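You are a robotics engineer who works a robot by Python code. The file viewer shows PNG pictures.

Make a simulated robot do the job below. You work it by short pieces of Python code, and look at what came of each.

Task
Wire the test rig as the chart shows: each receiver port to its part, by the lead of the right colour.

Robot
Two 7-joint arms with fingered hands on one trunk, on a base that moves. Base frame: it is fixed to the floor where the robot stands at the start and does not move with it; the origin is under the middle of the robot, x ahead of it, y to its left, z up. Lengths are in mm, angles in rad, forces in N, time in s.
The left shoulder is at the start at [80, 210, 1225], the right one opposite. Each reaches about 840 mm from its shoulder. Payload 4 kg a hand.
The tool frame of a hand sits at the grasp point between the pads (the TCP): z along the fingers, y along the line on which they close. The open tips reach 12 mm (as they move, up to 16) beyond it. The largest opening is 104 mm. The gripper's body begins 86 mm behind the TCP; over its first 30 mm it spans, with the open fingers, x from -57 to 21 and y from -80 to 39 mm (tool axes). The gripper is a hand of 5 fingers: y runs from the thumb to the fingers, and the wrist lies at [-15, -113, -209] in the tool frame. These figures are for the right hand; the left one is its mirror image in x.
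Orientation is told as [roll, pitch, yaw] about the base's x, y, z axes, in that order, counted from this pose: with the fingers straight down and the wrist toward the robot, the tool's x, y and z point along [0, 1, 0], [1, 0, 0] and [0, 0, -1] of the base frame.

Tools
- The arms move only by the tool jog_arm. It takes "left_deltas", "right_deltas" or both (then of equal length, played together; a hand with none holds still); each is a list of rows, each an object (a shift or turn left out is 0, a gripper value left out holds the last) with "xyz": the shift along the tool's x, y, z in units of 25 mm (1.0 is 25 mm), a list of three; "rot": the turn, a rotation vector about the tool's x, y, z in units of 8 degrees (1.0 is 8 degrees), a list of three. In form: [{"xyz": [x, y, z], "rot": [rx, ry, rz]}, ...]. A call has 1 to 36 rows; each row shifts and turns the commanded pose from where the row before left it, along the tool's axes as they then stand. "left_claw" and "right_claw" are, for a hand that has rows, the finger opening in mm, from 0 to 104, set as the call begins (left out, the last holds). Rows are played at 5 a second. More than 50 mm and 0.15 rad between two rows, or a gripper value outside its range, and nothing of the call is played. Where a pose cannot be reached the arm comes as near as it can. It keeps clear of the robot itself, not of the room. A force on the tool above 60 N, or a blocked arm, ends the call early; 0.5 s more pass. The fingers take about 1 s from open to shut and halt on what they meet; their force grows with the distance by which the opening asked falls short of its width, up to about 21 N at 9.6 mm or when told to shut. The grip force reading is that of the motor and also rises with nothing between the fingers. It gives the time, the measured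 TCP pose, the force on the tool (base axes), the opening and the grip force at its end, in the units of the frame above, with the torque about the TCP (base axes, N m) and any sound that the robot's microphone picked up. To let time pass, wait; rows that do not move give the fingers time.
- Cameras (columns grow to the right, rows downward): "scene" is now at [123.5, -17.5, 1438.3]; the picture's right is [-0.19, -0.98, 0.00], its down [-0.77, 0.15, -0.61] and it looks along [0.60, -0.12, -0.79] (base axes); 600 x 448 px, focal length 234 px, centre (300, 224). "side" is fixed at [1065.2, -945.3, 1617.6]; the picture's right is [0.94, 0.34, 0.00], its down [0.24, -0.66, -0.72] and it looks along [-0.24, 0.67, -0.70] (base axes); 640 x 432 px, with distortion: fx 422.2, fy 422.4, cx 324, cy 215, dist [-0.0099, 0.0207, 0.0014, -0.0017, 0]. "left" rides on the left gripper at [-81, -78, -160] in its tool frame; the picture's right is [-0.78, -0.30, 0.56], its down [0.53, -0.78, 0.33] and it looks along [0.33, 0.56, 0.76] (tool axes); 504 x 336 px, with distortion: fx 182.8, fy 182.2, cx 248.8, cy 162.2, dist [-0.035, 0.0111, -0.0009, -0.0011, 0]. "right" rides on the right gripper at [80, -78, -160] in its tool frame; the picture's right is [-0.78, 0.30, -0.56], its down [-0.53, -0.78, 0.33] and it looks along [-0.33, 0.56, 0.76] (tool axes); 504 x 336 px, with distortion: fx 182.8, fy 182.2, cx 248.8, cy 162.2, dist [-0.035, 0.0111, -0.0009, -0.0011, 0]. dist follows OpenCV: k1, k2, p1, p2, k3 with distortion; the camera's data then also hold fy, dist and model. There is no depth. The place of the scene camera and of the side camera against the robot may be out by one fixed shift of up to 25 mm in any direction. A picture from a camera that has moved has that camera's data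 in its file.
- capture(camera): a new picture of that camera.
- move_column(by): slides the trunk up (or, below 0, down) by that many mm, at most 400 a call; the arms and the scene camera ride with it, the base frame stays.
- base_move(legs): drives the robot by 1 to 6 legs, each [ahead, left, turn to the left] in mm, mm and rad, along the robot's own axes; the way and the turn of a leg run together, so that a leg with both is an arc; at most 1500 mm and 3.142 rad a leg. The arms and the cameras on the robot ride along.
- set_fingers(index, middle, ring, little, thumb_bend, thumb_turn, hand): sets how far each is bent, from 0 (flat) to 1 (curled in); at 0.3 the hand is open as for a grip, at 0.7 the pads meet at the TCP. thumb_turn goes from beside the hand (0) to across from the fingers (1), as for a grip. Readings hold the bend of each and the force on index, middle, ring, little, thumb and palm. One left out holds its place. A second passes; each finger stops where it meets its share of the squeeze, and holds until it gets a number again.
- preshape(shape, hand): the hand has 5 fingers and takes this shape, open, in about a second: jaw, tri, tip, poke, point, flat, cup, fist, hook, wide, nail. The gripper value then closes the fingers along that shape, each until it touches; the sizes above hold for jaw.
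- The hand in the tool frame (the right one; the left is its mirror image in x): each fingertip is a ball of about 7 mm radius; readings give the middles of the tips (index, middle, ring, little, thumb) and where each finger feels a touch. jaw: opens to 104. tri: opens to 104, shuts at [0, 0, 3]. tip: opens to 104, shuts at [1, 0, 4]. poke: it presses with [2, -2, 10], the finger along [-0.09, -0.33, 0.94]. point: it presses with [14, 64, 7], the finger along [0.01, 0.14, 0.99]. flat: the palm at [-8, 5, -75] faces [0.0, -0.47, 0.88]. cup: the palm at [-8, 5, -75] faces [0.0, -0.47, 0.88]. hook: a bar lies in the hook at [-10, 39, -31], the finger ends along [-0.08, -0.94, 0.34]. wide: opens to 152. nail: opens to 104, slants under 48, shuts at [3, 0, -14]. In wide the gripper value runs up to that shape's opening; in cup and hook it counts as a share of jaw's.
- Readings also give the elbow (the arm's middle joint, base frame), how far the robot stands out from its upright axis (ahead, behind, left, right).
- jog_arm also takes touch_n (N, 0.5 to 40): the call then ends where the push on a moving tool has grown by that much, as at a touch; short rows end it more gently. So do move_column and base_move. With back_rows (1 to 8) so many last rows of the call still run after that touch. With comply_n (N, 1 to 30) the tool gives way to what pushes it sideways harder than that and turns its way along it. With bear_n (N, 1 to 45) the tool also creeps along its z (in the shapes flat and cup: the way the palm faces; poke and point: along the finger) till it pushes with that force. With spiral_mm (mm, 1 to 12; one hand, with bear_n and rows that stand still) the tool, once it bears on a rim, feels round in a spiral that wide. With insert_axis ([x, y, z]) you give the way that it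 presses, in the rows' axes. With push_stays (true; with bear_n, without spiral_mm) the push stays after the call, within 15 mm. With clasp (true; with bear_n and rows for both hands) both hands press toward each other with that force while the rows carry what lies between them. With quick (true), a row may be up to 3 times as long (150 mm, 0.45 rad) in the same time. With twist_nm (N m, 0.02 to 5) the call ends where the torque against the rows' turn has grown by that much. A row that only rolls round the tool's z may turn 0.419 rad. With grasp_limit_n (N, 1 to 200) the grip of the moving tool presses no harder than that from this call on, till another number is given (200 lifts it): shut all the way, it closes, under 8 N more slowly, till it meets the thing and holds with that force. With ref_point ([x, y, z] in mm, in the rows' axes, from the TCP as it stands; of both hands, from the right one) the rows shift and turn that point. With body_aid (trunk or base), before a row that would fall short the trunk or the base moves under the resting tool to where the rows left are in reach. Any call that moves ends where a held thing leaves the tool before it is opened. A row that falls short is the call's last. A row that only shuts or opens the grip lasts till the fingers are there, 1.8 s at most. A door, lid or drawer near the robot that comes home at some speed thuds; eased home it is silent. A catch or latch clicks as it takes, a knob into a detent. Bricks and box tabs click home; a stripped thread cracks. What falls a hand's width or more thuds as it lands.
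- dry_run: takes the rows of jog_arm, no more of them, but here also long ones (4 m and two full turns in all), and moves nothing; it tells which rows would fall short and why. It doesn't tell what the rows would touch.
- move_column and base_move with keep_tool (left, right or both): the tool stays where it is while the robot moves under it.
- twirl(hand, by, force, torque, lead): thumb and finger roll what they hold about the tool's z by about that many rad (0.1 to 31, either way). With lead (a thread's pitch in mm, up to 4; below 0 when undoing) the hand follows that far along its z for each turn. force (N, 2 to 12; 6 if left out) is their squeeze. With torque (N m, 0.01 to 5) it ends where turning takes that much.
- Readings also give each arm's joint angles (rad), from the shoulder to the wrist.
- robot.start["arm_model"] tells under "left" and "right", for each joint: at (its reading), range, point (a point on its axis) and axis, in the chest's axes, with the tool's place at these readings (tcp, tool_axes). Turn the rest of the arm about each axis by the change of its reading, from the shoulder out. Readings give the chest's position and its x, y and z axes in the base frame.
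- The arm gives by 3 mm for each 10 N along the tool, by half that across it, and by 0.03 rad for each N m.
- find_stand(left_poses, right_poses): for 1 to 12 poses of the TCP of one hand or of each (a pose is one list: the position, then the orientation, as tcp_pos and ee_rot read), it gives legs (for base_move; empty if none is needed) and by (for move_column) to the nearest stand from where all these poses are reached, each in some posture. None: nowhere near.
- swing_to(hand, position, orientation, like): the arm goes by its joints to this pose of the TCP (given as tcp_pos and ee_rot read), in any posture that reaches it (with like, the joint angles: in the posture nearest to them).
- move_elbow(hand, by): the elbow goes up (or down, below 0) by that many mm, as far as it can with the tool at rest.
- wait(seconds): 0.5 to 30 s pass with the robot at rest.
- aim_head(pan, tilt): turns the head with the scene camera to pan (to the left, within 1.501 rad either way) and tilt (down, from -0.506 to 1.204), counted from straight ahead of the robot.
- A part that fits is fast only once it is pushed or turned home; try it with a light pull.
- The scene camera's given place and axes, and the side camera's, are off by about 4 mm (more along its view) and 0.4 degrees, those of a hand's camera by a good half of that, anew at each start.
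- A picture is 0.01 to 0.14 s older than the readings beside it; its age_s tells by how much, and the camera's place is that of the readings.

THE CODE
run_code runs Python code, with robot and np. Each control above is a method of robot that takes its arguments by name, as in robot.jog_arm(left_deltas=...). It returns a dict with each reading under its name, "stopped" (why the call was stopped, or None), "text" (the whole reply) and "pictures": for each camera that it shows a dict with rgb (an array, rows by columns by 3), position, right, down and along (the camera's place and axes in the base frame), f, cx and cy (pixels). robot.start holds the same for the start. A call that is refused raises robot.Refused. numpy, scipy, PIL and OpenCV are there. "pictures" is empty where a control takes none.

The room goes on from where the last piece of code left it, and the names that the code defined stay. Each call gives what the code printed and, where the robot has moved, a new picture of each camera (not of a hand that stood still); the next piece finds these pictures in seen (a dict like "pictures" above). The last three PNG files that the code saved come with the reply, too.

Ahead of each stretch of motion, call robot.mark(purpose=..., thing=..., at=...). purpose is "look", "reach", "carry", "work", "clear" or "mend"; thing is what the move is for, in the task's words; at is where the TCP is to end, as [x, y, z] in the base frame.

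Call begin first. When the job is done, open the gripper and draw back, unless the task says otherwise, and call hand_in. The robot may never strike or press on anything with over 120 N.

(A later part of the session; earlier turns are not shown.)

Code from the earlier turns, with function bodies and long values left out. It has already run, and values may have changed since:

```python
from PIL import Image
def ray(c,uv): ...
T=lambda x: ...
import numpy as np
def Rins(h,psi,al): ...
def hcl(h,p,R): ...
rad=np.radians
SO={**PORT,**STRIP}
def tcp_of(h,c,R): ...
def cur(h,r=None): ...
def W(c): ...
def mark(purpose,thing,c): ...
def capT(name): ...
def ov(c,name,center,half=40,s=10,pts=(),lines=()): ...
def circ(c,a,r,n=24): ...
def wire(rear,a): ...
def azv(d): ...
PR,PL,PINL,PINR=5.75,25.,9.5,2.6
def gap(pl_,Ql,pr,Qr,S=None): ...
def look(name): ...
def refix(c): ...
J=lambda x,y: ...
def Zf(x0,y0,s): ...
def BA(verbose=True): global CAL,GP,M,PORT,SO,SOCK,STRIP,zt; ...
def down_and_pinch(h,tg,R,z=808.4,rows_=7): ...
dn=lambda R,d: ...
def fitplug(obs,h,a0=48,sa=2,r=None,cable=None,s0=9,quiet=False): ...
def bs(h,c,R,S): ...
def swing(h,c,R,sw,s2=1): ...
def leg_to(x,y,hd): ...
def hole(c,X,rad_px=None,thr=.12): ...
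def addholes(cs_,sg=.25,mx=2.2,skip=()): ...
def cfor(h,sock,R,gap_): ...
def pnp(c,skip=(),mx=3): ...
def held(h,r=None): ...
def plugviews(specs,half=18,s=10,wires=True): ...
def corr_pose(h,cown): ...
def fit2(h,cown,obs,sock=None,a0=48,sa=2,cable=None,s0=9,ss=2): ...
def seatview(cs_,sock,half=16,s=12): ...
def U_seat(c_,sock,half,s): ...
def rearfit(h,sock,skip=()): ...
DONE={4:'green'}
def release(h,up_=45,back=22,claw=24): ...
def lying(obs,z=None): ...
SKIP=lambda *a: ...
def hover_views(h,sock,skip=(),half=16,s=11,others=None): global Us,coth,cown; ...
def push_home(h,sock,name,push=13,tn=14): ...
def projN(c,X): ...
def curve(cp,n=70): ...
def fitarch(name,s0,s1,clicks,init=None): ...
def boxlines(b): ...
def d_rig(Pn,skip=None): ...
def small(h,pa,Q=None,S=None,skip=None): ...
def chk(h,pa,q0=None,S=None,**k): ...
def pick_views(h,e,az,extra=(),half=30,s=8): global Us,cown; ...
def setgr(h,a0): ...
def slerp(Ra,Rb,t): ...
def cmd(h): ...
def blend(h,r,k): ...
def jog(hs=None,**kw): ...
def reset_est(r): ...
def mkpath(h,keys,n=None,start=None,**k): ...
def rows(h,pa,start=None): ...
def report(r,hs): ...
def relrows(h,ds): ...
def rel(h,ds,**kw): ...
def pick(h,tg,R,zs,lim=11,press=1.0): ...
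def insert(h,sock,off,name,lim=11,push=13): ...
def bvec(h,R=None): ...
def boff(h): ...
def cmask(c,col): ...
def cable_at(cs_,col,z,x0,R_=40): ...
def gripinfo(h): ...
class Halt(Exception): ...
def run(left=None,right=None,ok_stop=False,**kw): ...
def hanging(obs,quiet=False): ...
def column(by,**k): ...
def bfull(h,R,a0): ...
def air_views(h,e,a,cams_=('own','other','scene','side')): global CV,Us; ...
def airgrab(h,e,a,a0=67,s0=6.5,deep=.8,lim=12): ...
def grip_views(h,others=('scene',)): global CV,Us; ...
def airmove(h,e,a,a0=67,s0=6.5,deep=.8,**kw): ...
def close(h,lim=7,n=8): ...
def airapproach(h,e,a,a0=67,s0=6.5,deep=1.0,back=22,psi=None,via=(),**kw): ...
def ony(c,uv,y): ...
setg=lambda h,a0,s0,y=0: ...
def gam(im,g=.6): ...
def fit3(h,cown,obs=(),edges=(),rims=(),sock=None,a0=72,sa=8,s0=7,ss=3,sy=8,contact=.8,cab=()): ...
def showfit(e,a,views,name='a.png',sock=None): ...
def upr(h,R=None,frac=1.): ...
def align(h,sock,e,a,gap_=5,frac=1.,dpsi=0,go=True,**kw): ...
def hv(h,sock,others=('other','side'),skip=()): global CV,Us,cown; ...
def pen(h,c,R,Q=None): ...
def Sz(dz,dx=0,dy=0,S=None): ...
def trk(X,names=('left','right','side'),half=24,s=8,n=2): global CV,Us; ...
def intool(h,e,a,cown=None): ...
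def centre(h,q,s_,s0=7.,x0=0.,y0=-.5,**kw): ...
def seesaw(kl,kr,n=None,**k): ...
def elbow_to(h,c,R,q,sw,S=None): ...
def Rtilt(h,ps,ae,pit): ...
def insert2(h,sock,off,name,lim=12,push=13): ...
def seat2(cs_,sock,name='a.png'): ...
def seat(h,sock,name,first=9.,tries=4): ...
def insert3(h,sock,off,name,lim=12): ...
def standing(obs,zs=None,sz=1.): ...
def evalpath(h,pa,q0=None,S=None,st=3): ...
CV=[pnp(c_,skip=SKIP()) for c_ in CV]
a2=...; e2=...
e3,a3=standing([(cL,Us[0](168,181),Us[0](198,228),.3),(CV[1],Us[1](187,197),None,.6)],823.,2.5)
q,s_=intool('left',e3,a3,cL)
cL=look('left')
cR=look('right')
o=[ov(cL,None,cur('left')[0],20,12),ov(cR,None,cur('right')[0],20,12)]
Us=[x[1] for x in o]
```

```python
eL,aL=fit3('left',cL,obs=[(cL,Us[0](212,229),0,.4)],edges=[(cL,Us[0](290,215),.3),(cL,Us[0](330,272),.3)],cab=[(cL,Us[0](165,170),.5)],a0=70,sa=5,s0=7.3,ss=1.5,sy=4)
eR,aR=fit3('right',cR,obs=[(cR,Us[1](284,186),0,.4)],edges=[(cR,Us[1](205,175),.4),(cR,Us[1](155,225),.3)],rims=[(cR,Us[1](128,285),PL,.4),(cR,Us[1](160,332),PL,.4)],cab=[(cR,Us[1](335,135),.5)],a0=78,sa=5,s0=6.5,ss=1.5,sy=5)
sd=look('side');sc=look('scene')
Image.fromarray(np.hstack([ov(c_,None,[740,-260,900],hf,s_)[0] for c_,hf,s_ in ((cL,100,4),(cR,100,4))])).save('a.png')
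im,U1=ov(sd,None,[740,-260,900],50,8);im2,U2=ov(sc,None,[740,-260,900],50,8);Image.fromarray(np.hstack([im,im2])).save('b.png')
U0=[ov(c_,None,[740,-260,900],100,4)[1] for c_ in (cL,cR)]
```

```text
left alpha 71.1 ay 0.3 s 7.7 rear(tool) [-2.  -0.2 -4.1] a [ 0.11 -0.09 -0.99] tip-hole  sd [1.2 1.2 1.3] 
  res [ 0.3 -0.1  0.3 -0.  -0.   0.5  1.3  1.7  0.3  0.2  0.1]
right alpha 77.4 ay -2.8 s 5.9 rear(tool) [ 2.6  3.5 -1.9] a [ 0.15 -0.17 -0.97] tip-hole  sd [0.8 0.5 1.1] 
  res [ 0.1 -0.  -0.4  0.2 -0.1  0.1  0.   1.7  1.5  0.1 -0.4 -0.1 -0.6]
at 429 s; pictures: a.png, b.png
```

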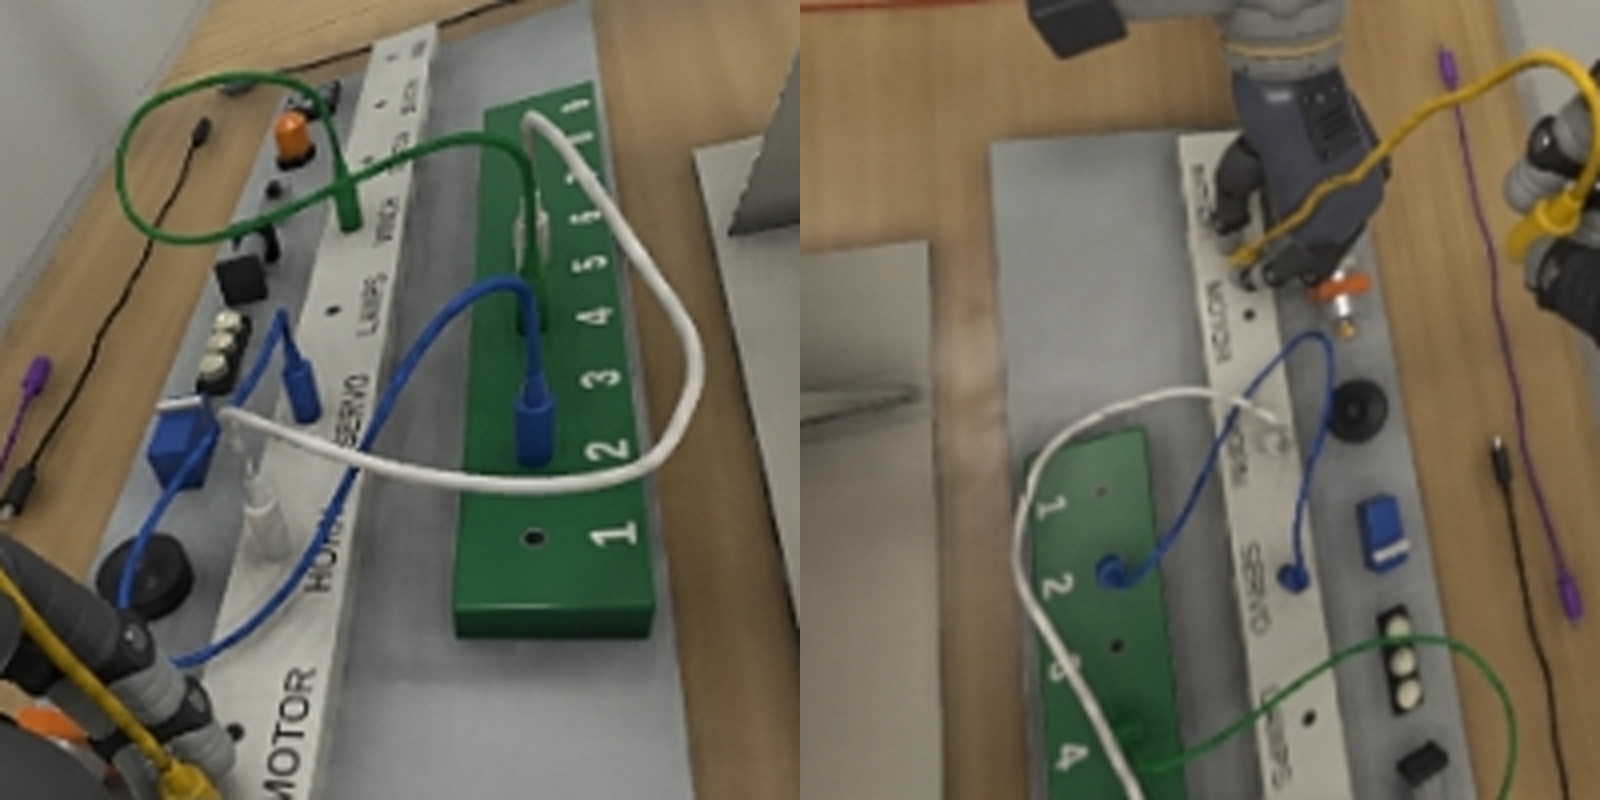

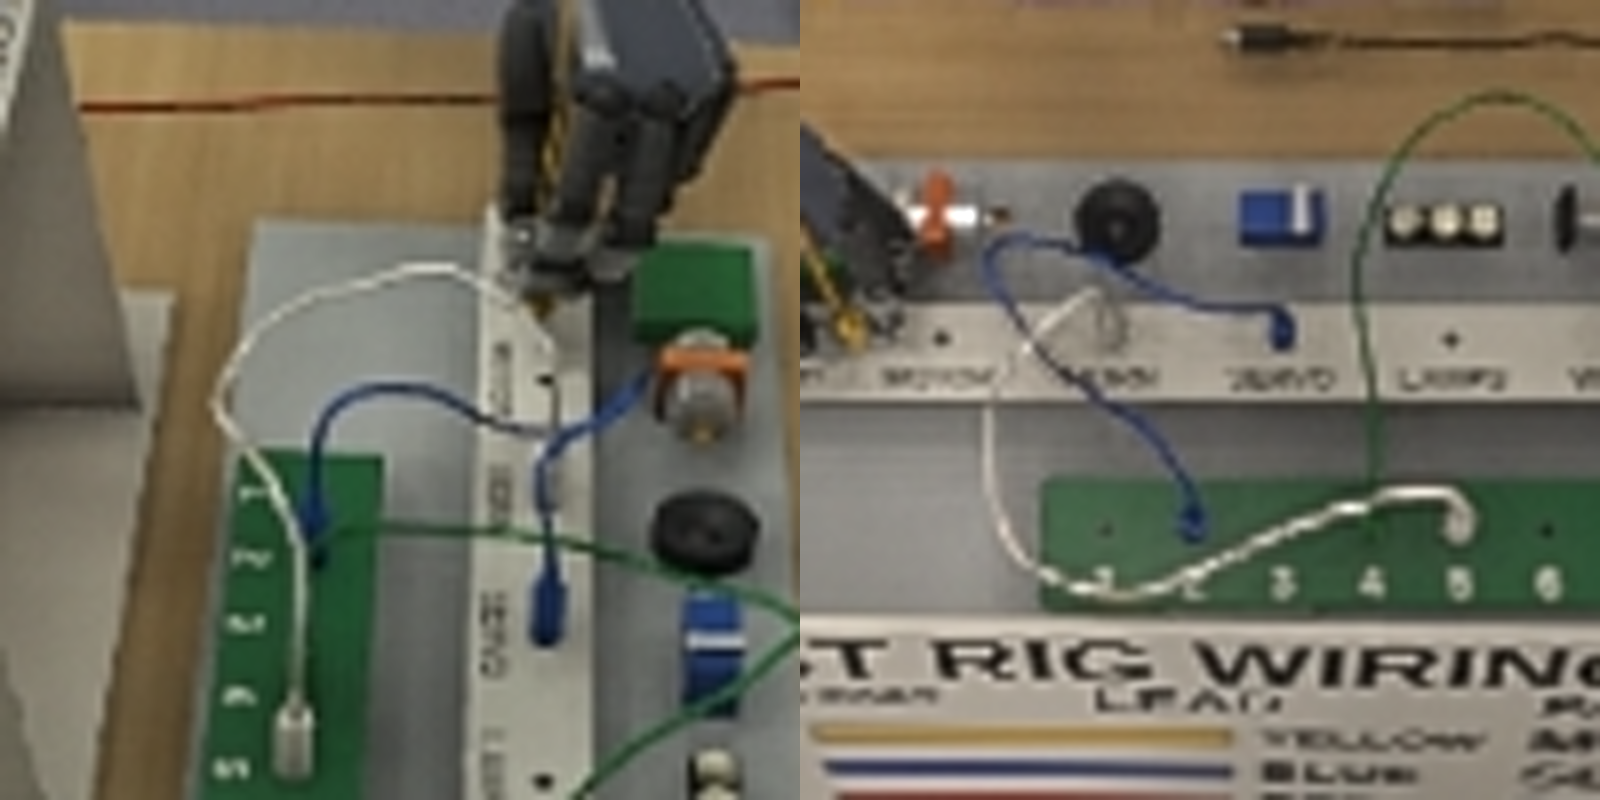

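```python
P_=lambda U,L_:np.array([U(*p) for p in L_])
fitarch('white',5,'HORN',[(cL,P_(U0[0],[(530,118),(610,215),(690,335),(690,405),(645,470),(530,486),(380,465),(225,412),(245,455)])),(cR,P_(U0[1],[(335,795),(270,670),(218,560),(240,460),(310,410),(385,390),(460,410)])),(sd,P_(U1,[(298,650),(298,540),(260,465),(220,405),(255,330),(340,285),(430,267),(510,300),(552,370),(555,430)])),(sc,P_(U2,[(650,497),(590,497),(480,535),(320,597),(220,560),(188,440),(225,350),(290,292)]))],init=[-40,60,90])
fitarch('blue',2,'SERVO',[(cL,P_(U0[0],[(533,350),(515,285),(450,305),(380,410),(310,550),(240,635),(180,665),(125,590),(165,490),(245,390),(282,318)])),(cR,P_(U0[1],[(340,578),(400,480),(460,380),(515,335),(532,370),(515,450),(498,540)])),(sd,P_(U1,[(318,450),(340,400),(400,388),(480,420),(540,432),(640,385),(600,420),(545,460),(545,520)])),(sc,P_(U2,[(380,490),(340,420),(240,350),(190,270),(225,238),(310,262),(400,300),(470,312)]))],init=[60,100,40])
for h,sock,pss in (('right',1,(70,84,100,115)),('left',1,(70,84,100)),('left','MOTOR',(30,50,70,90)),('right','MOTOR',(50,70,90)),('right',3,(70,84,100,115)),('left',3,(70,84,100,115))):
    for ps in pss:
        R=Rins(h,rad(ps),rad(78));c=SO[sock]+[0,0,16];print(h,sock,ps,pen(h,c,R),'hcl',int(hcl(h,tcp_of(h,c,R),R)))
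```

```text
white rms px 1.2 [[707, -356, 880], [701, -316, 900], [681, -263, 890], [669, -226, 880], [673, -200, 879], [691, -178, 881], [732, -174, 897], [775, -191, 903]]
blue rms px 1.0 [[709, -253, 882], [733, -234, 888], [777, -190, 842], [808, -165, 823], [824, -160, 834], [833, -166, 846], [816, -202, 865], [791, -254, 879]]
right 1 70 {'blue': (-7, [715, -250, 893]), 'white': (1, [722, -173, 893])} hcl -13
right 1 84 {'blue': (-10, [719, -246, 895]), 'white': (-2, [713, -172, 889])} hcl 2
right 1 100 {'blue': (-10, [725, -241, 893]), 'white': (-5, [760, -183, 905])} hcl 25
right 1 115 {'blue': (-7, [725, -241, 893]), 'white': (-5, [751, -179, 903])} hcl 49
left 1 70 {'blue': (-7, [733, -234, 888]), 'white': (0, [713, -172, 889])} hcl -13
left 1 84 {'blue': (-6, [725, -241, 893]), 'white': (0, [722, -173, 893])} hcl 2
left 1 100 {'blue': (-7, [719, -246, 895]), 'white': (0, [732, -174, 897])} hcl 25
left MOTOR 30 {} hcl 49
left MOTOR 50 {} hcl 55
left MOTOR 70 {} hcl 72
left MOTOR 90 {} hcl 97
right MOTOR 50 {'white': (7, [768, -187, 905])} hcl 55
right MOTOR 70 {} hcl 72
right MOTOR 90 {} hcl 97
right 3 70 {'green': (2, [706, -329, 857]), 'blue': (1, [711, -252, 889]), 'white': (-11, [704, -326, 899])} hcl -13
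right 3 84 {'green': (0, [713, -329, 874]), 'blue': (-5, [707, -253, 874]), 'white': (-5, [704, -326, 899])} hcl 3
right 3 100 {'green': (0, [726, -329, 888]), 'blue': (-5, [707, -253, 874]), 'white': (2, [701, -316, 900])} hcl 26
right 3 115 {'green': (3, [735, -329, 894]), 'blue': (-5, [711, -252, 889]), 'white': (4, [681, -263, 890])} hcl 49
left 3 70 {'green': (-3, [719, -329, 882]), 'blue': (-2, [715, -250, 893]), 'white': (7, [704, -326, 899])} hcl -13
left 3 84 {'green': (-7, [713, -329, 874]), 'blue': (-2, [715, -250, 893]), 'white': (0, [704, -326, 899])} hcl 3
left 3 100 {'green': (-2, [745, -329, 898]), 'blue': (2, [715, -250, 893]), 'white': (-8, [704, -326, 899])} hcl 26
left 3 115 {'green': (-6, [735, -329, 894]), 'blue': (8, [715, -250, 893]), 'white': (-2, [704, -326, 899])} hcl 49
at 429 s; pictures: none, as the robot has not moved
```

```python
cl,Rl=cmd('left');cr,Rr=cmd('right')
RL=upr('left',Rins('left',rad(58),rad(73)));cM=cfor('left','MOTOR',RL,7)
RRw=upr('right',Rins('right',rad(86),rad(77)));cRw=np.array([735,-262,965.])
pr=mkpath('right',[(np.array([775,-240,1090.]),slerp(Rr,RRw,.7)),(cRw,RRw)],v=22)
pl=[(cl,Rl)]*3+mkpath('left',[(cl+[1,-6,9],Rl),(cM+[0,5,3],RL),(cM,RL)],v=6,w=.05)
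Ql=chk('left',pl);Qr=chk('right',pr);g=gap(pl,Ql,pr,Qr);print(g,Qr[:,1].max().round(2))
assert g>20
mark('carry','yellow lead to MOTOR',cM)
r=run(left=pl,right=pr,grasp_limit_n=11,left_claw=0,right_claw=0);gripinfo('left');gripinfo('right')
hv('left','MOTOR',others=('other','side','scene'))
```

```text
left n 12 armcl 122 handcl 59 jm 0.2 err 0.0 sw [81, 82, 94, 97] qend [ 0.92  1.   -2.36  1.16 -0.68  0.47  1.78]
  rig 34@11 table 61 {'blue': '22@11'}
right n 14 armcl 125 handcl 56 jm 0.35 err 0.0 sw [120, 130, 123, 114, 112] qend [ 0.51  1.17 -2.22  1.58  1.83 -0.39 -0.68]
  rig 125@13 table 172 {}
100 1.76
left c [ 791.2 -139.7  857.4] sw 98 jm 0.19 armcl 121 F [ 0.2 -0.2 -0.4] w 3.2 ff [3.2, 10.2]
right c [ 733.5 -261.4  965.5] sw 113 jm 0.34 armcl 121 F [-0.1 -0.6  0.1] w 0.1 ff [9.5, 9.9]
  err {'left': [0.6, -0.7, 0.6], 'right': [-1.5, 0.6, 0.5]}
  tips [[-8.4, 3.9, 2.4], [8.4, 9.0, 5.1], [-0.8, -9.3, 3.5]] touch [[-6.4, 4.1, 1.3], [4.7, 5.5, 5.0], None, None, [-0.5, -3.9, 3.7]] [3.2, 11.4, 0.0, 0.0, 10.2, 0.1]
  tips [[10.5, 11.1, 4.7], [-9.1, 0.4, 1.8], [-2.7, -6.5, 2.4]] touch [[5.9, 6.8, 4.4], [-4.9, 2.1, 4.0], None, None, [-1.8, -2.4, 2.8]] [9.5, 5.4, 0.1, 0.0, 9.9, 0.0]
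left holes 5 shift [ 0.  -0.4 -1.5] [-1.8  0.3 -1. ] rms 0.07
right holes 2 shift [-1.1  0.  -1.4] [ 0.1  0.5 -3.1] rms 0.03
side holes 8 shift [-0.4  1.  -0.6] [ 0.3 -0.4  0.1] rms 0.07
scene holes 9 shift [-0.1  0.3  0.3] [ 0.1 -0.5  0.5] rms 0.07
[3.2, 11.4, 0.0, 0.0, 10.2, 0.1] [[-8.4, 3.9, 2.4], [8.4, 9.0, 5.1], [-0.8, -9.3, 3.5]] pred tip-hole [ 0.9 -1.4  6.2] a [ 0.  0. -1.]
at 433 s; pictures: scene, right, left, side, a.png
```

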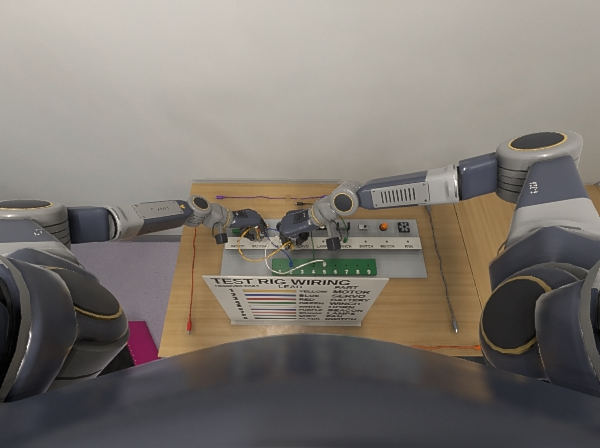

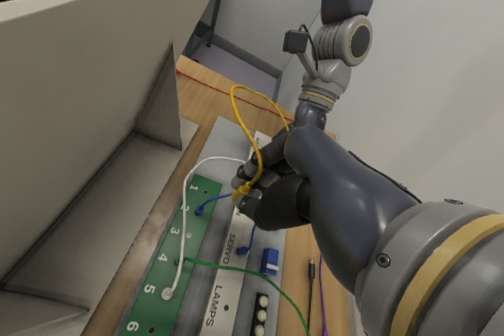

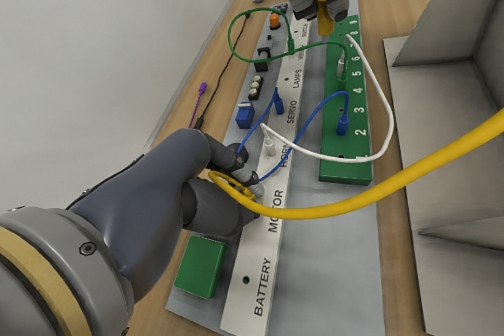

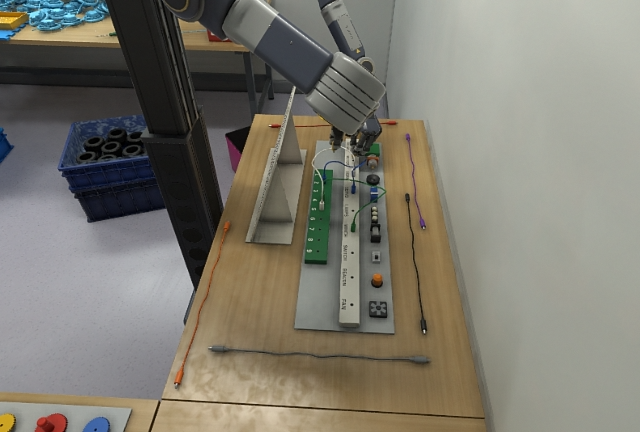

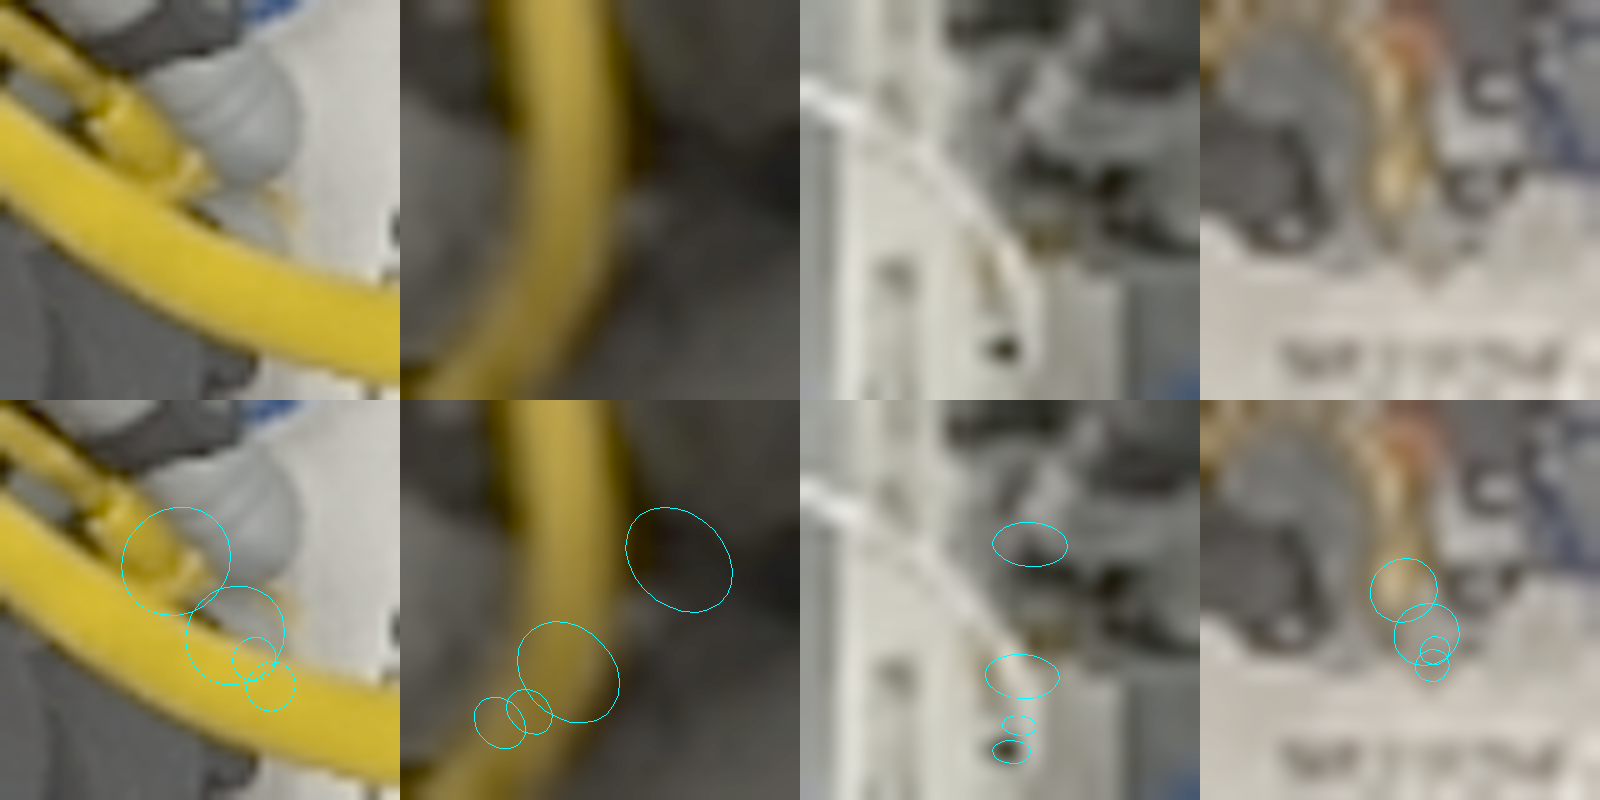

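```python
e,a=fit3('left',cown,obs=[(CV[0],Us[0](157,166),0,.6),(CV[3],Us[3](194,186),0,.5),(CV[2],Us[2](196,305),PL+PINL-2,.5)],edges=[(CV[2],Us[2](174,255),.6)],rims=[(CV[0],Us[0](299,212),PL,.4),(CV[0],Us[0](280,186),PL,.5),(CV[0],Us[0](208,175),0,.5)],cab=[(CV[0],Us[0](100,100),.8)],sock='MOTOR',a0=82,sa=6,s0=7.5,ss=1.5,sy=5)
showfit(e,a,[(CV[0],20,10),(CV[2],10,20),(CV[3],10,20)],'a.png','MOTOR')
```

```text
left alpha 78.6 ay -2.6 s 7.8 rear(tool) [-0.8  1.  -4.3] a [-0.13 -0.02 -0.99] tip-hole [-2.3 -2.6  6.4] sd [0.7 0.8 0.9] 
  res [ 0.8 -1.7  1.2 -0.5  0.5  1.3  0.3  0.5  0.  -0.2  0.1  2.6  1.  -0.9  0.2 -0.6 -0.5]
at 433 s; pictures: a.png
```

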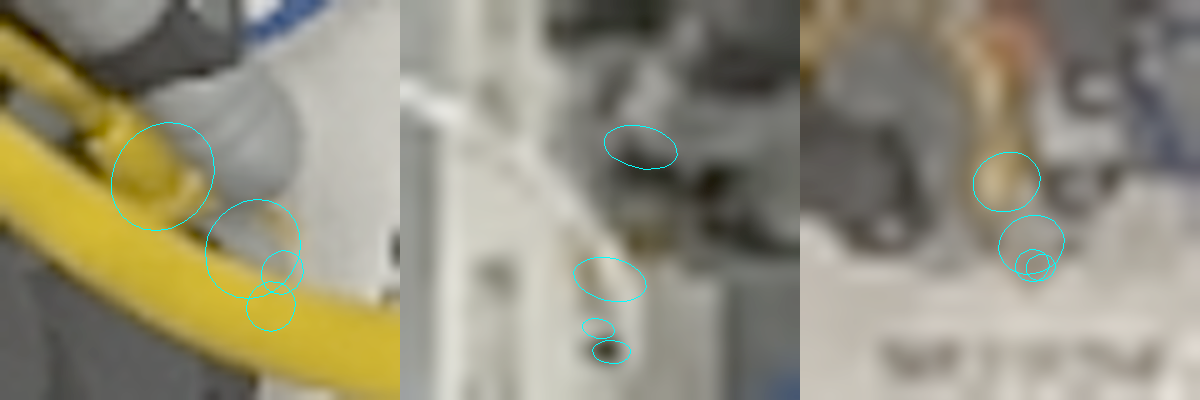

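```python
r=align('left','MOTOR',e,a,gap_=5.5)
hv('left','MOTOR',others=('side','scene'))
```

```text
left n 5 armcl 103 handcl 54 jm 0.17 err 0.0 sw [96, 94] qend [ 1.01  0.99 -2.4   1.27 -0.74  0.32  1.7 ]
  rig 35@0 table 62 {'blue': '22@0'}
  move [-1.3  2.  -0.8] turn 7.9
left c [ 789.5 -137.8  856.6] sw 94 jm 0.16 armcl 101 F [-0.7  0.2  0.5] w 1.6 ff [3.6, 9.1]
  err {'left': [-0.0, -0.5, 0.3]}
left holes 4 shift [ 0.  -0.1 -0.2] [-0.6  0.   0.9] rms 0.1
side holes 8 shift [-0.4  1.  -0.6] [ 0.3 -0.4 -0. ] rms 0.07
scene holes 9 shift [-0.   0.3  0.1] [-0.2 -0.7 -0.4] rms 0.04
[3.6, 8.8, 0.0, 0.1, 9.1, 0.0] [[-8.7, 3.3, 3.2], [8.4, 9.2, 4.6], [-3.4, -7.4, 1.9]] pred tip-hole [-0.6  0.3  6.7] a [-0.   -0.01 -1.  ]
at 436 s; pictures: scene, left, side, a.png
```

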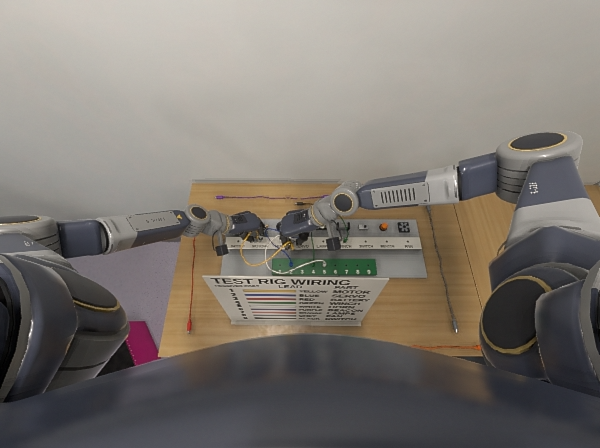

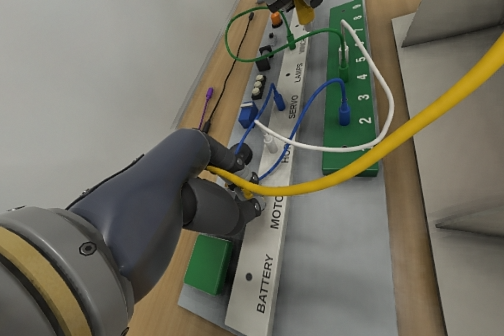

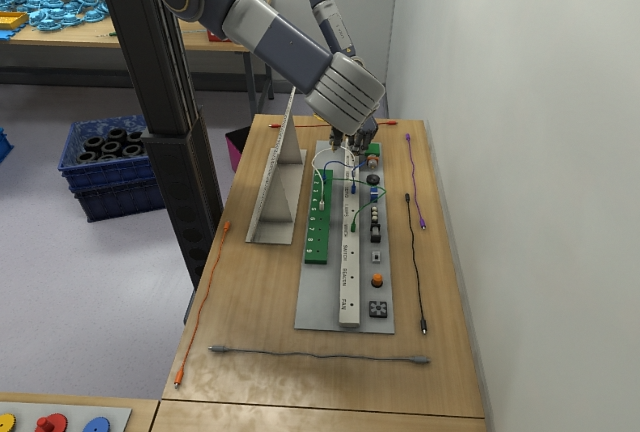

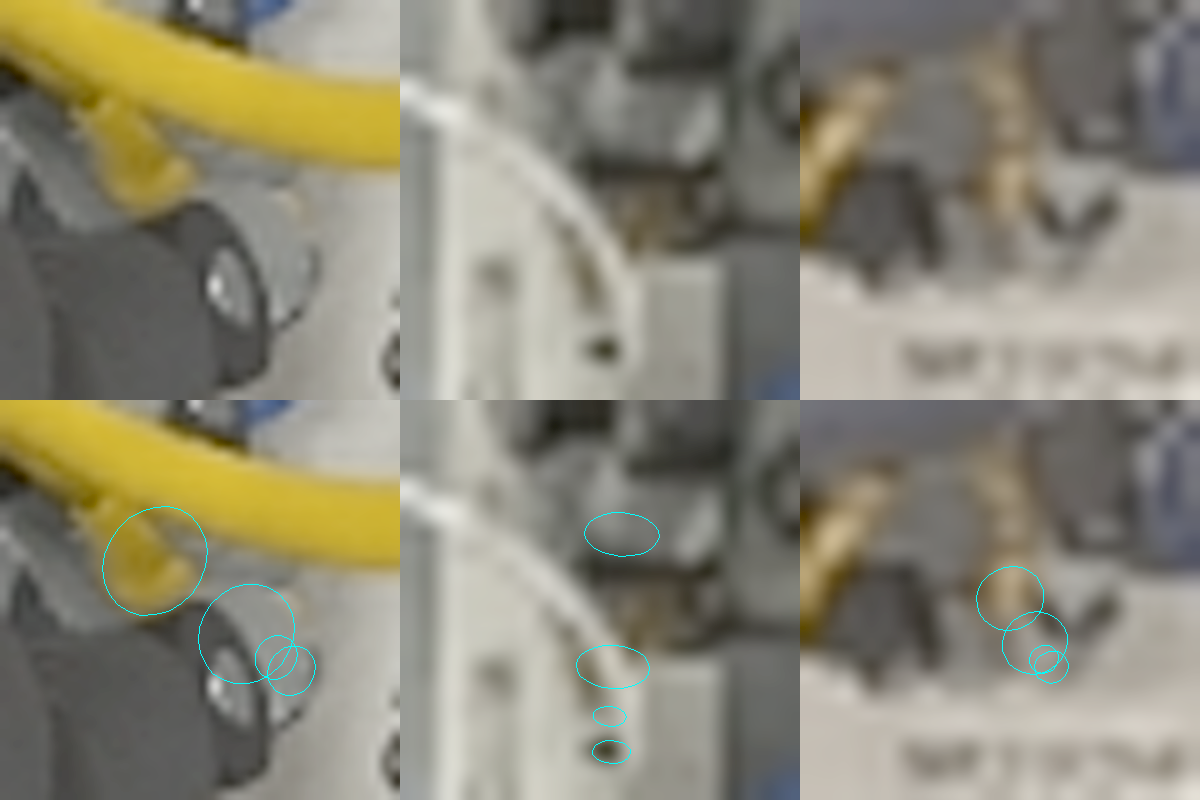

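```python
gripinfo('left')
e,a=fit3('left',cown,obs=[(CV[0],Us[0](143,163),0,.5),(CV[2],Us[2](207,190),0,.5),(CV[1],Us[1](191,300),PL+PINL-2,.4)],edges=[(CV[1],Us[1](163,240),.7)],rims=[(CV[0],Us[0](306,212),PL,.4),(CV[0],Us[0](285,188),PL,.5),(CV[0],Us[0](195,178),0,.5),(CV[0],Us[0](140,214),0,.5)],cab=[(CV[0],Us[0](92,108),.8)],sock='MOTOR',a0=84,sa=6,s0=7.8,ss=1.5,sy=5)
showfit(e,a,[(CV[0],20,10),(CV[1],10,20),(CV[2],10,20)],'a.png','MOTOR')
```

```text
tips [[-8.7, 3.3, 3.2], [8.4, 9.2, 4.6], [-3.4, -7.4, 1.9]] touch [[-5.3, 3.0, 3.1], [5.7, 6.5, 5.0], None, None, [-0.4, -2.4, 3.8]] [3.6, 8.8, 0.0, 0.1, 9.1, 0.0]
left alpha 83.9 ay -6.0 s 6.7 rear(tool) [ 0.4  2.1 -3.2] a [-0.11 -0.01 -0.99] tip-hole [-2.9 -0.2  5.6] sd [0.7 0.8 0.7] 
  res [ 0.9 -1.   0.8  0.2  0.7  1.6  0.7  1.2  0.3 -0.1  1.   0.4  1.5  1.9 -1.6 -0.7 -0.  -1.2]
at 436 s; pictures: a.png
```

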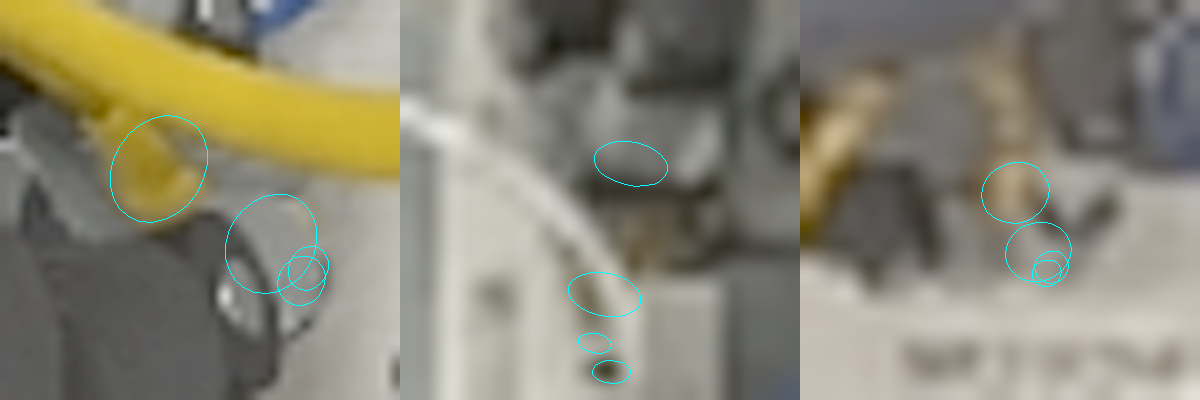

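```python
def insert4(h,sock,e,a,name,lim=12,k=.8):
    """pin into the hole, then the grip over the hole, then push"""
    mark('work',name+' lead into %s'%(('port %d'%sock) if isinstance(sock,int) else sock),SO[sock]+[0,0,14])
    off=e+a*(PL+PINL)-SO[sock];n=max(2,int(np.ceil(np.linalg.norm(off[:2])/1.5)));d1=max(off[2]-3.,0)
    d2=off[2]-d1+2.5;m=int(np.ceil(d2/1.));cc,R=cur(h);up=np.r_[a[:2]*26*k,-2.2]
    r=jog(hs=(),**{h+'_deltas':relrows(h,[[-off[0]/n,-off[1]/n,-d1/n]]*n+[[0,0,-d2/m]]*m+[up/3]*3)},touch_n=4.5,grasp_limit_n=lim)
    c2,_=cur(h);depth=cc[2]-c2[2]-off[2];F=T(r[h+'_ft_force']);print('stage 1: stopped',(r['stopped'] or '')[:40],'depth %.1f'%depth,'F',F.round(1),r[h+'_finger forces'])
    if r['stopped'] and (depth<2.3 or 'force on the tool changed' not in r['stopped']): return False
    return seat(h,sock,name,first=9+max(0,4.5-depth)-max(F[2],0)*.4)
ok=insert4('left','MOTOR',e,a,'yellow',lim=11);gripinfo('left')
seat2([look('left'),look('side'),look('scene')],'MOTOR')
```

```text
stage 1: stopped  depth 3.9 F [ 1.9 -2.   2.9] [5.1, 11.2, 0.0, 0.1, 8.9, 0.1]
  push F [ 1.1  0.1 14.8] z 842.8 [6.4, 12.6, 0.1, 0.0, 12.7, 0.0]  
  push F [ 0.3  0.3 14. ] z 842.8 [6.5, 12.7, 0.0, 0.1, 12.6, 0.0]  
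  push F [ 0.2  0.6 13.7] z 842.7 [6.6, 12.6, 0.0, 0.0, 12.6, 0.1]  
  push F [ 0.9  1.1 14.4] z 842.7 [6.5, 12.6, 0.1, 0.0, 12.6, 0.0]  
  push F [ 2.6 -0.1 13.7] z 842.6 [6.4, 12.7, 0.1, 0.1, 12.3, 0.0]  
  tips [[-8.3, 3.6, 2.8], [8.4, 9.2, 4.6], [-3.7, -5.5, 2.9]] touch [[-6.4, 4.8, 6.5], [4.8, 6.6, 5.8], None, None, [-2.3, -0.5, 2.4]] [6.4, 12.7, 0.1, 0.1, 12.3, 0.0]
left holes 3 shift [ 1.3 -0.4 -0.4] [-1.4  0.1 -0.4] rms 0.04
side holes 8 shift [-0.4  1.  -0.7] [ 0.3 -0.4 -0. ] rms 0.06
scene holes 9 shift [-0.   0.1 -0.2] [-0.1 -0.4 -0.2] rms 0.03
at 448 s; pictures: scene, left, side, a.png
```

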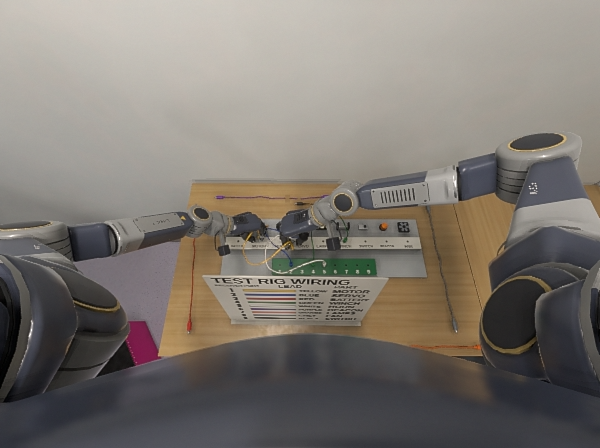

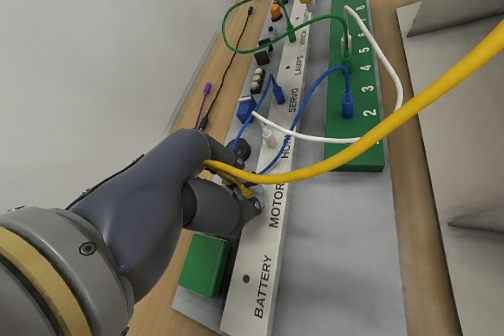

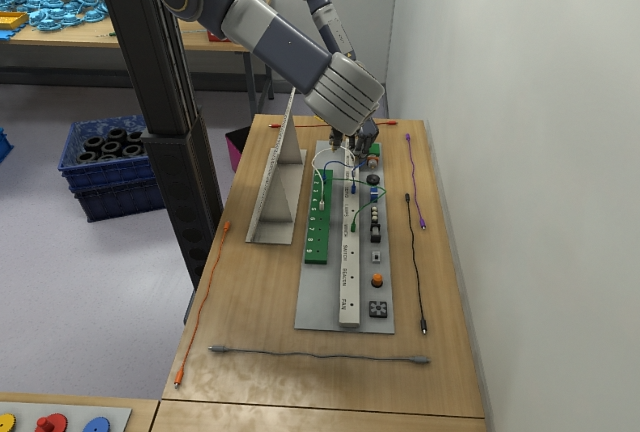

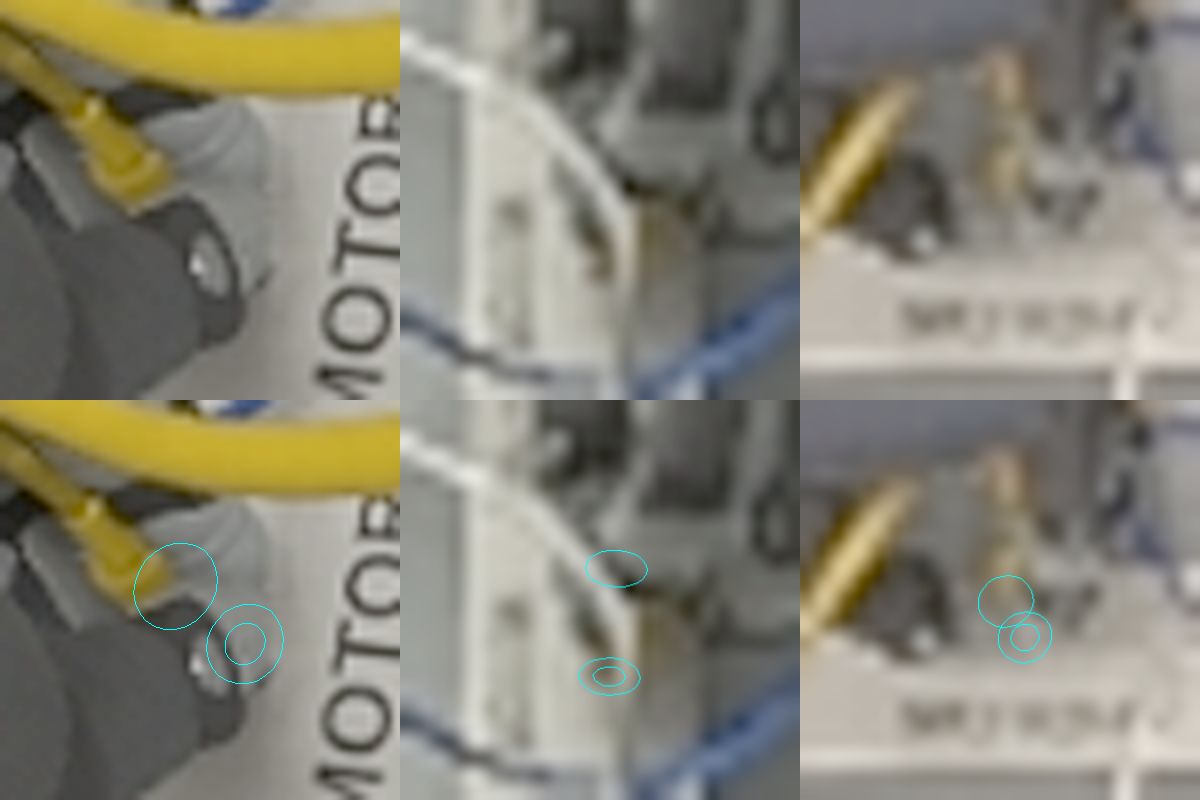

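```python
r=rel('left',[[-.7,-.05,.1]]*6+[[0,0,0]]*3,hs=());F=T(r['left_ft_force']);ok='snap' in r['text'];print(ok,F.round(1),cur('left')[0].round(1))
if ok: DONE['MOTOR']='yellow'
gripinfo('left');seat2([look('left'),look('side'),look('scene')],'MOTOR')
```

```text
False [ 4.4 -0.1  9.4] [ 792.  -136.   841.9]
  tips [[-8.3, 3.6, 2.8], [8.9, 10.5, 5.1], [-3.3, -6.3, 1.5]] touch [[-5.9, 6.0, 3.9], [5.5, 7.2, 8.1], None, None, [-2.8, -1.4, 2.0]] [6.2, 15.9, 0.0, 0.1, 10.0, 0.0]
left holes 4 shift [-0.5  0.8 -0.9] [-3.9  2.1 -1.3] rms 0.28
side holes 8 shift [-0.4  1.1 -0.7] [ 0.3 -0.4  0. ] rms 0.07
scene holes 9 shift [ 0.1 -0.  -0.2] [-0.2 -0.4 -0.2] rms 0.04
at 450 s; pictures: scene, side, a.png
```

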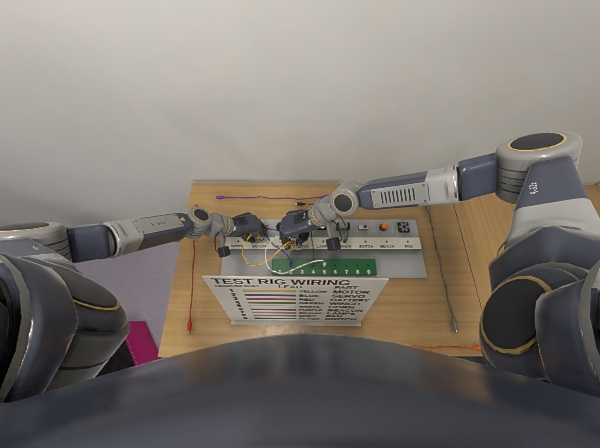

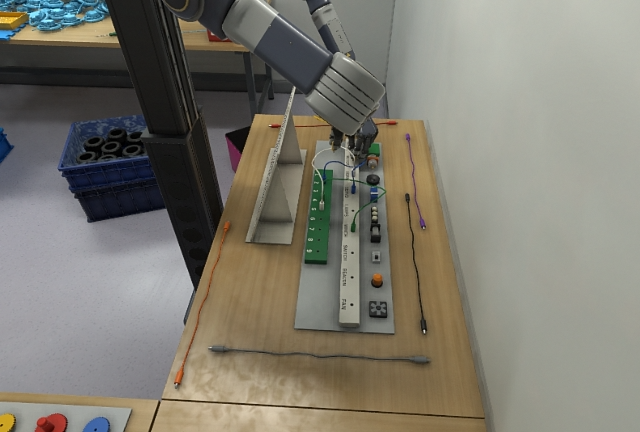

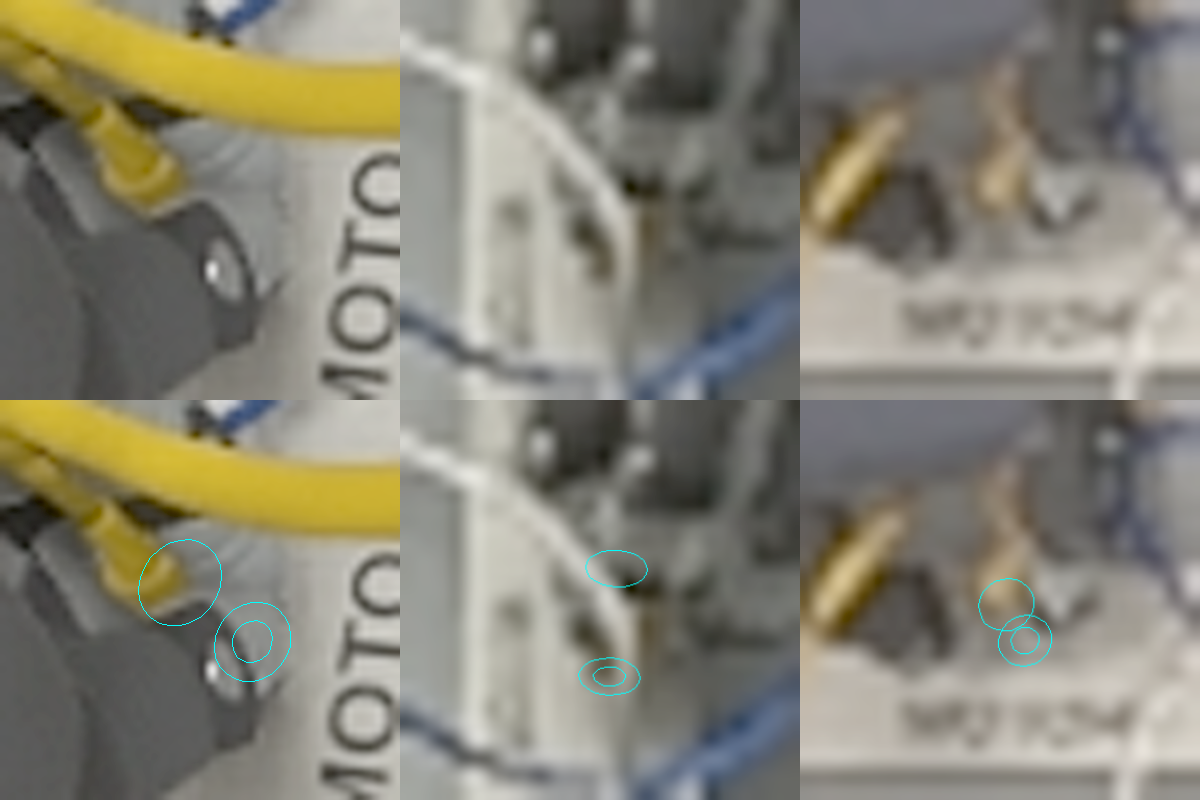

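```python
r=rel('left',[[.3,0,1.5]]*4+[[0,0,0]]*2,hs=());print(T(r['left_ft_force']).round(1),cur('left')[0].round(1));gripinfo('left')
hv('left','MOTOR',others=('side','scene'))
```

```text
[ 3.5 -0.1 -1. ] [ 790.7 -136.6  842.7]
  tips [[-9.3, 3.6, 2.5], [9.1, 10.1, 6.5], [-4.0, -5.5, 2.8]] touch [[-6.6, 5.3, 5.9], [5.0, 7.3, 8.3], None, None, [-1.9, -1.0, 1.1]] [6.3, 13.6, 0.1, 0.0, 8.1, 0.1]
left holes 4 shift [ 0.4 -0.3 -1.5] [-3.9  1.6 -1. ] rms 0.38
side holes 8 shift [-0.4  1.  -0.6] [ 0.3 -0.4  0. ] rms 0.06
scene holes 9 shift [ 0.  0. -0.] [-0.2 -0.3 -0. ] rms 0.03
[6.3, 13.6, 0.1, 0.0, 8.1, 0.1] [[-9.3, 3.6, 2.5], [9.1, 10.1, 6.5], [-4.0, -5.5, 2.8]] pred tip-hole [-0.8  0.4 -9.3] a [-0.1   0.   -0.99]
at 451 s; pictures: scene, side, a.png
```

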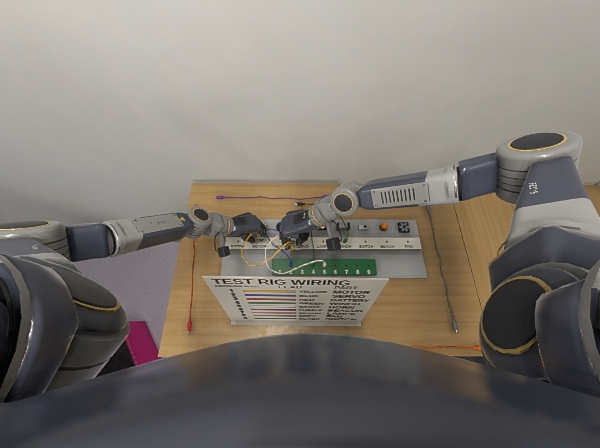

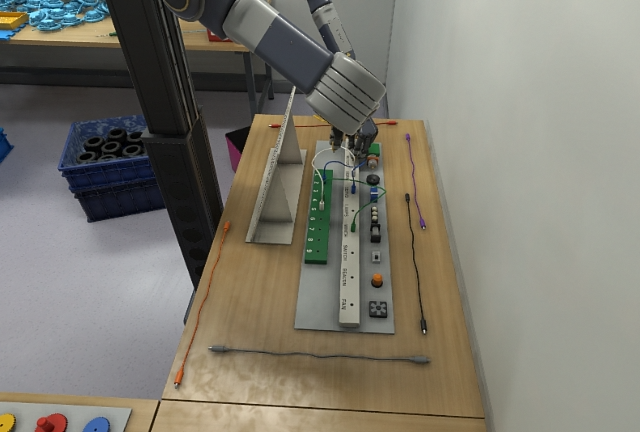

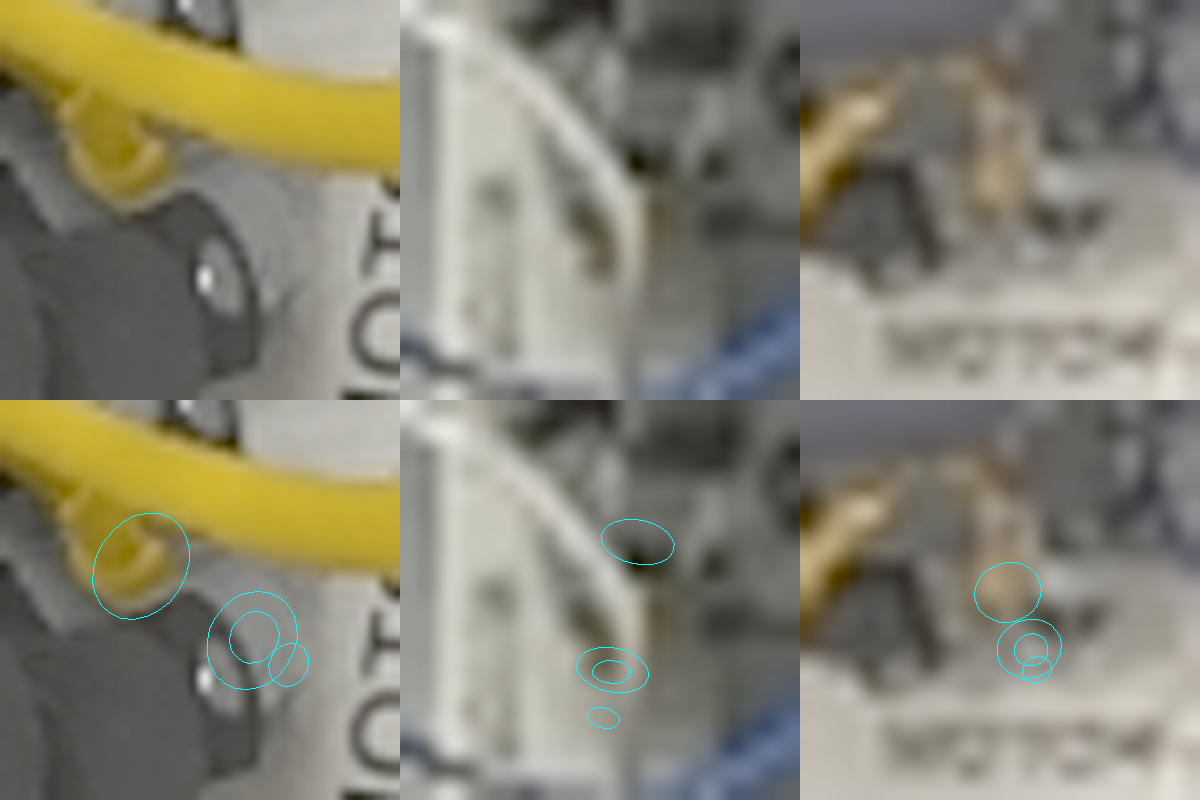

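```python
def lean(sock,c,uv,depth=4.):
    tip=SO[sock]-[0,0,depth];o,v=ray(c,uv);o,v=T(o),T(v);w=o-tip;B=w@v;t=-B-np.sqrt(B*B-w@w+(PL+PINL)**2);e=o+v*t;a=(tip-e)/(PL+PINL)
    print('depth',depth,'rear-hole',(e-SO[sock]).round(1),'a',a.round(3));return e,a
for dp in (2.5,4,5.5): e,a=lean('MOTOR',cown,Us[0](120,153),dp)
e,a=lean('MOTOR',cown,Us[0](120,153),4);cc,R=corr_pose('left',cown);print(cc-SO['MOTOR']);intool('left',e,a,cown)
```

```text
depth 2.5 rear-hole [ 1.5  1.3 31.9] a [-0.04 -0.04 -1.  ]
depth 4 rear-hole [ 2.3  0.9 30.4] a [-0.07 -0.03 -1.  ]
depth 5.5 rear-hole [ 3.2  0.4 28.8] a [-0.09 -0.01 -1.  ]
depth 4 rear-hole [ 2.3  0.9 30.4] a [-0.07 -0.03 -1.  ]
[-0.06  0.68 18.5 ]
  axis at fingertip level: xy [0.8 0.9] s 12.1 alpha 83 ay -4
at 451 s; pictures: none, as the robot has not moved
```

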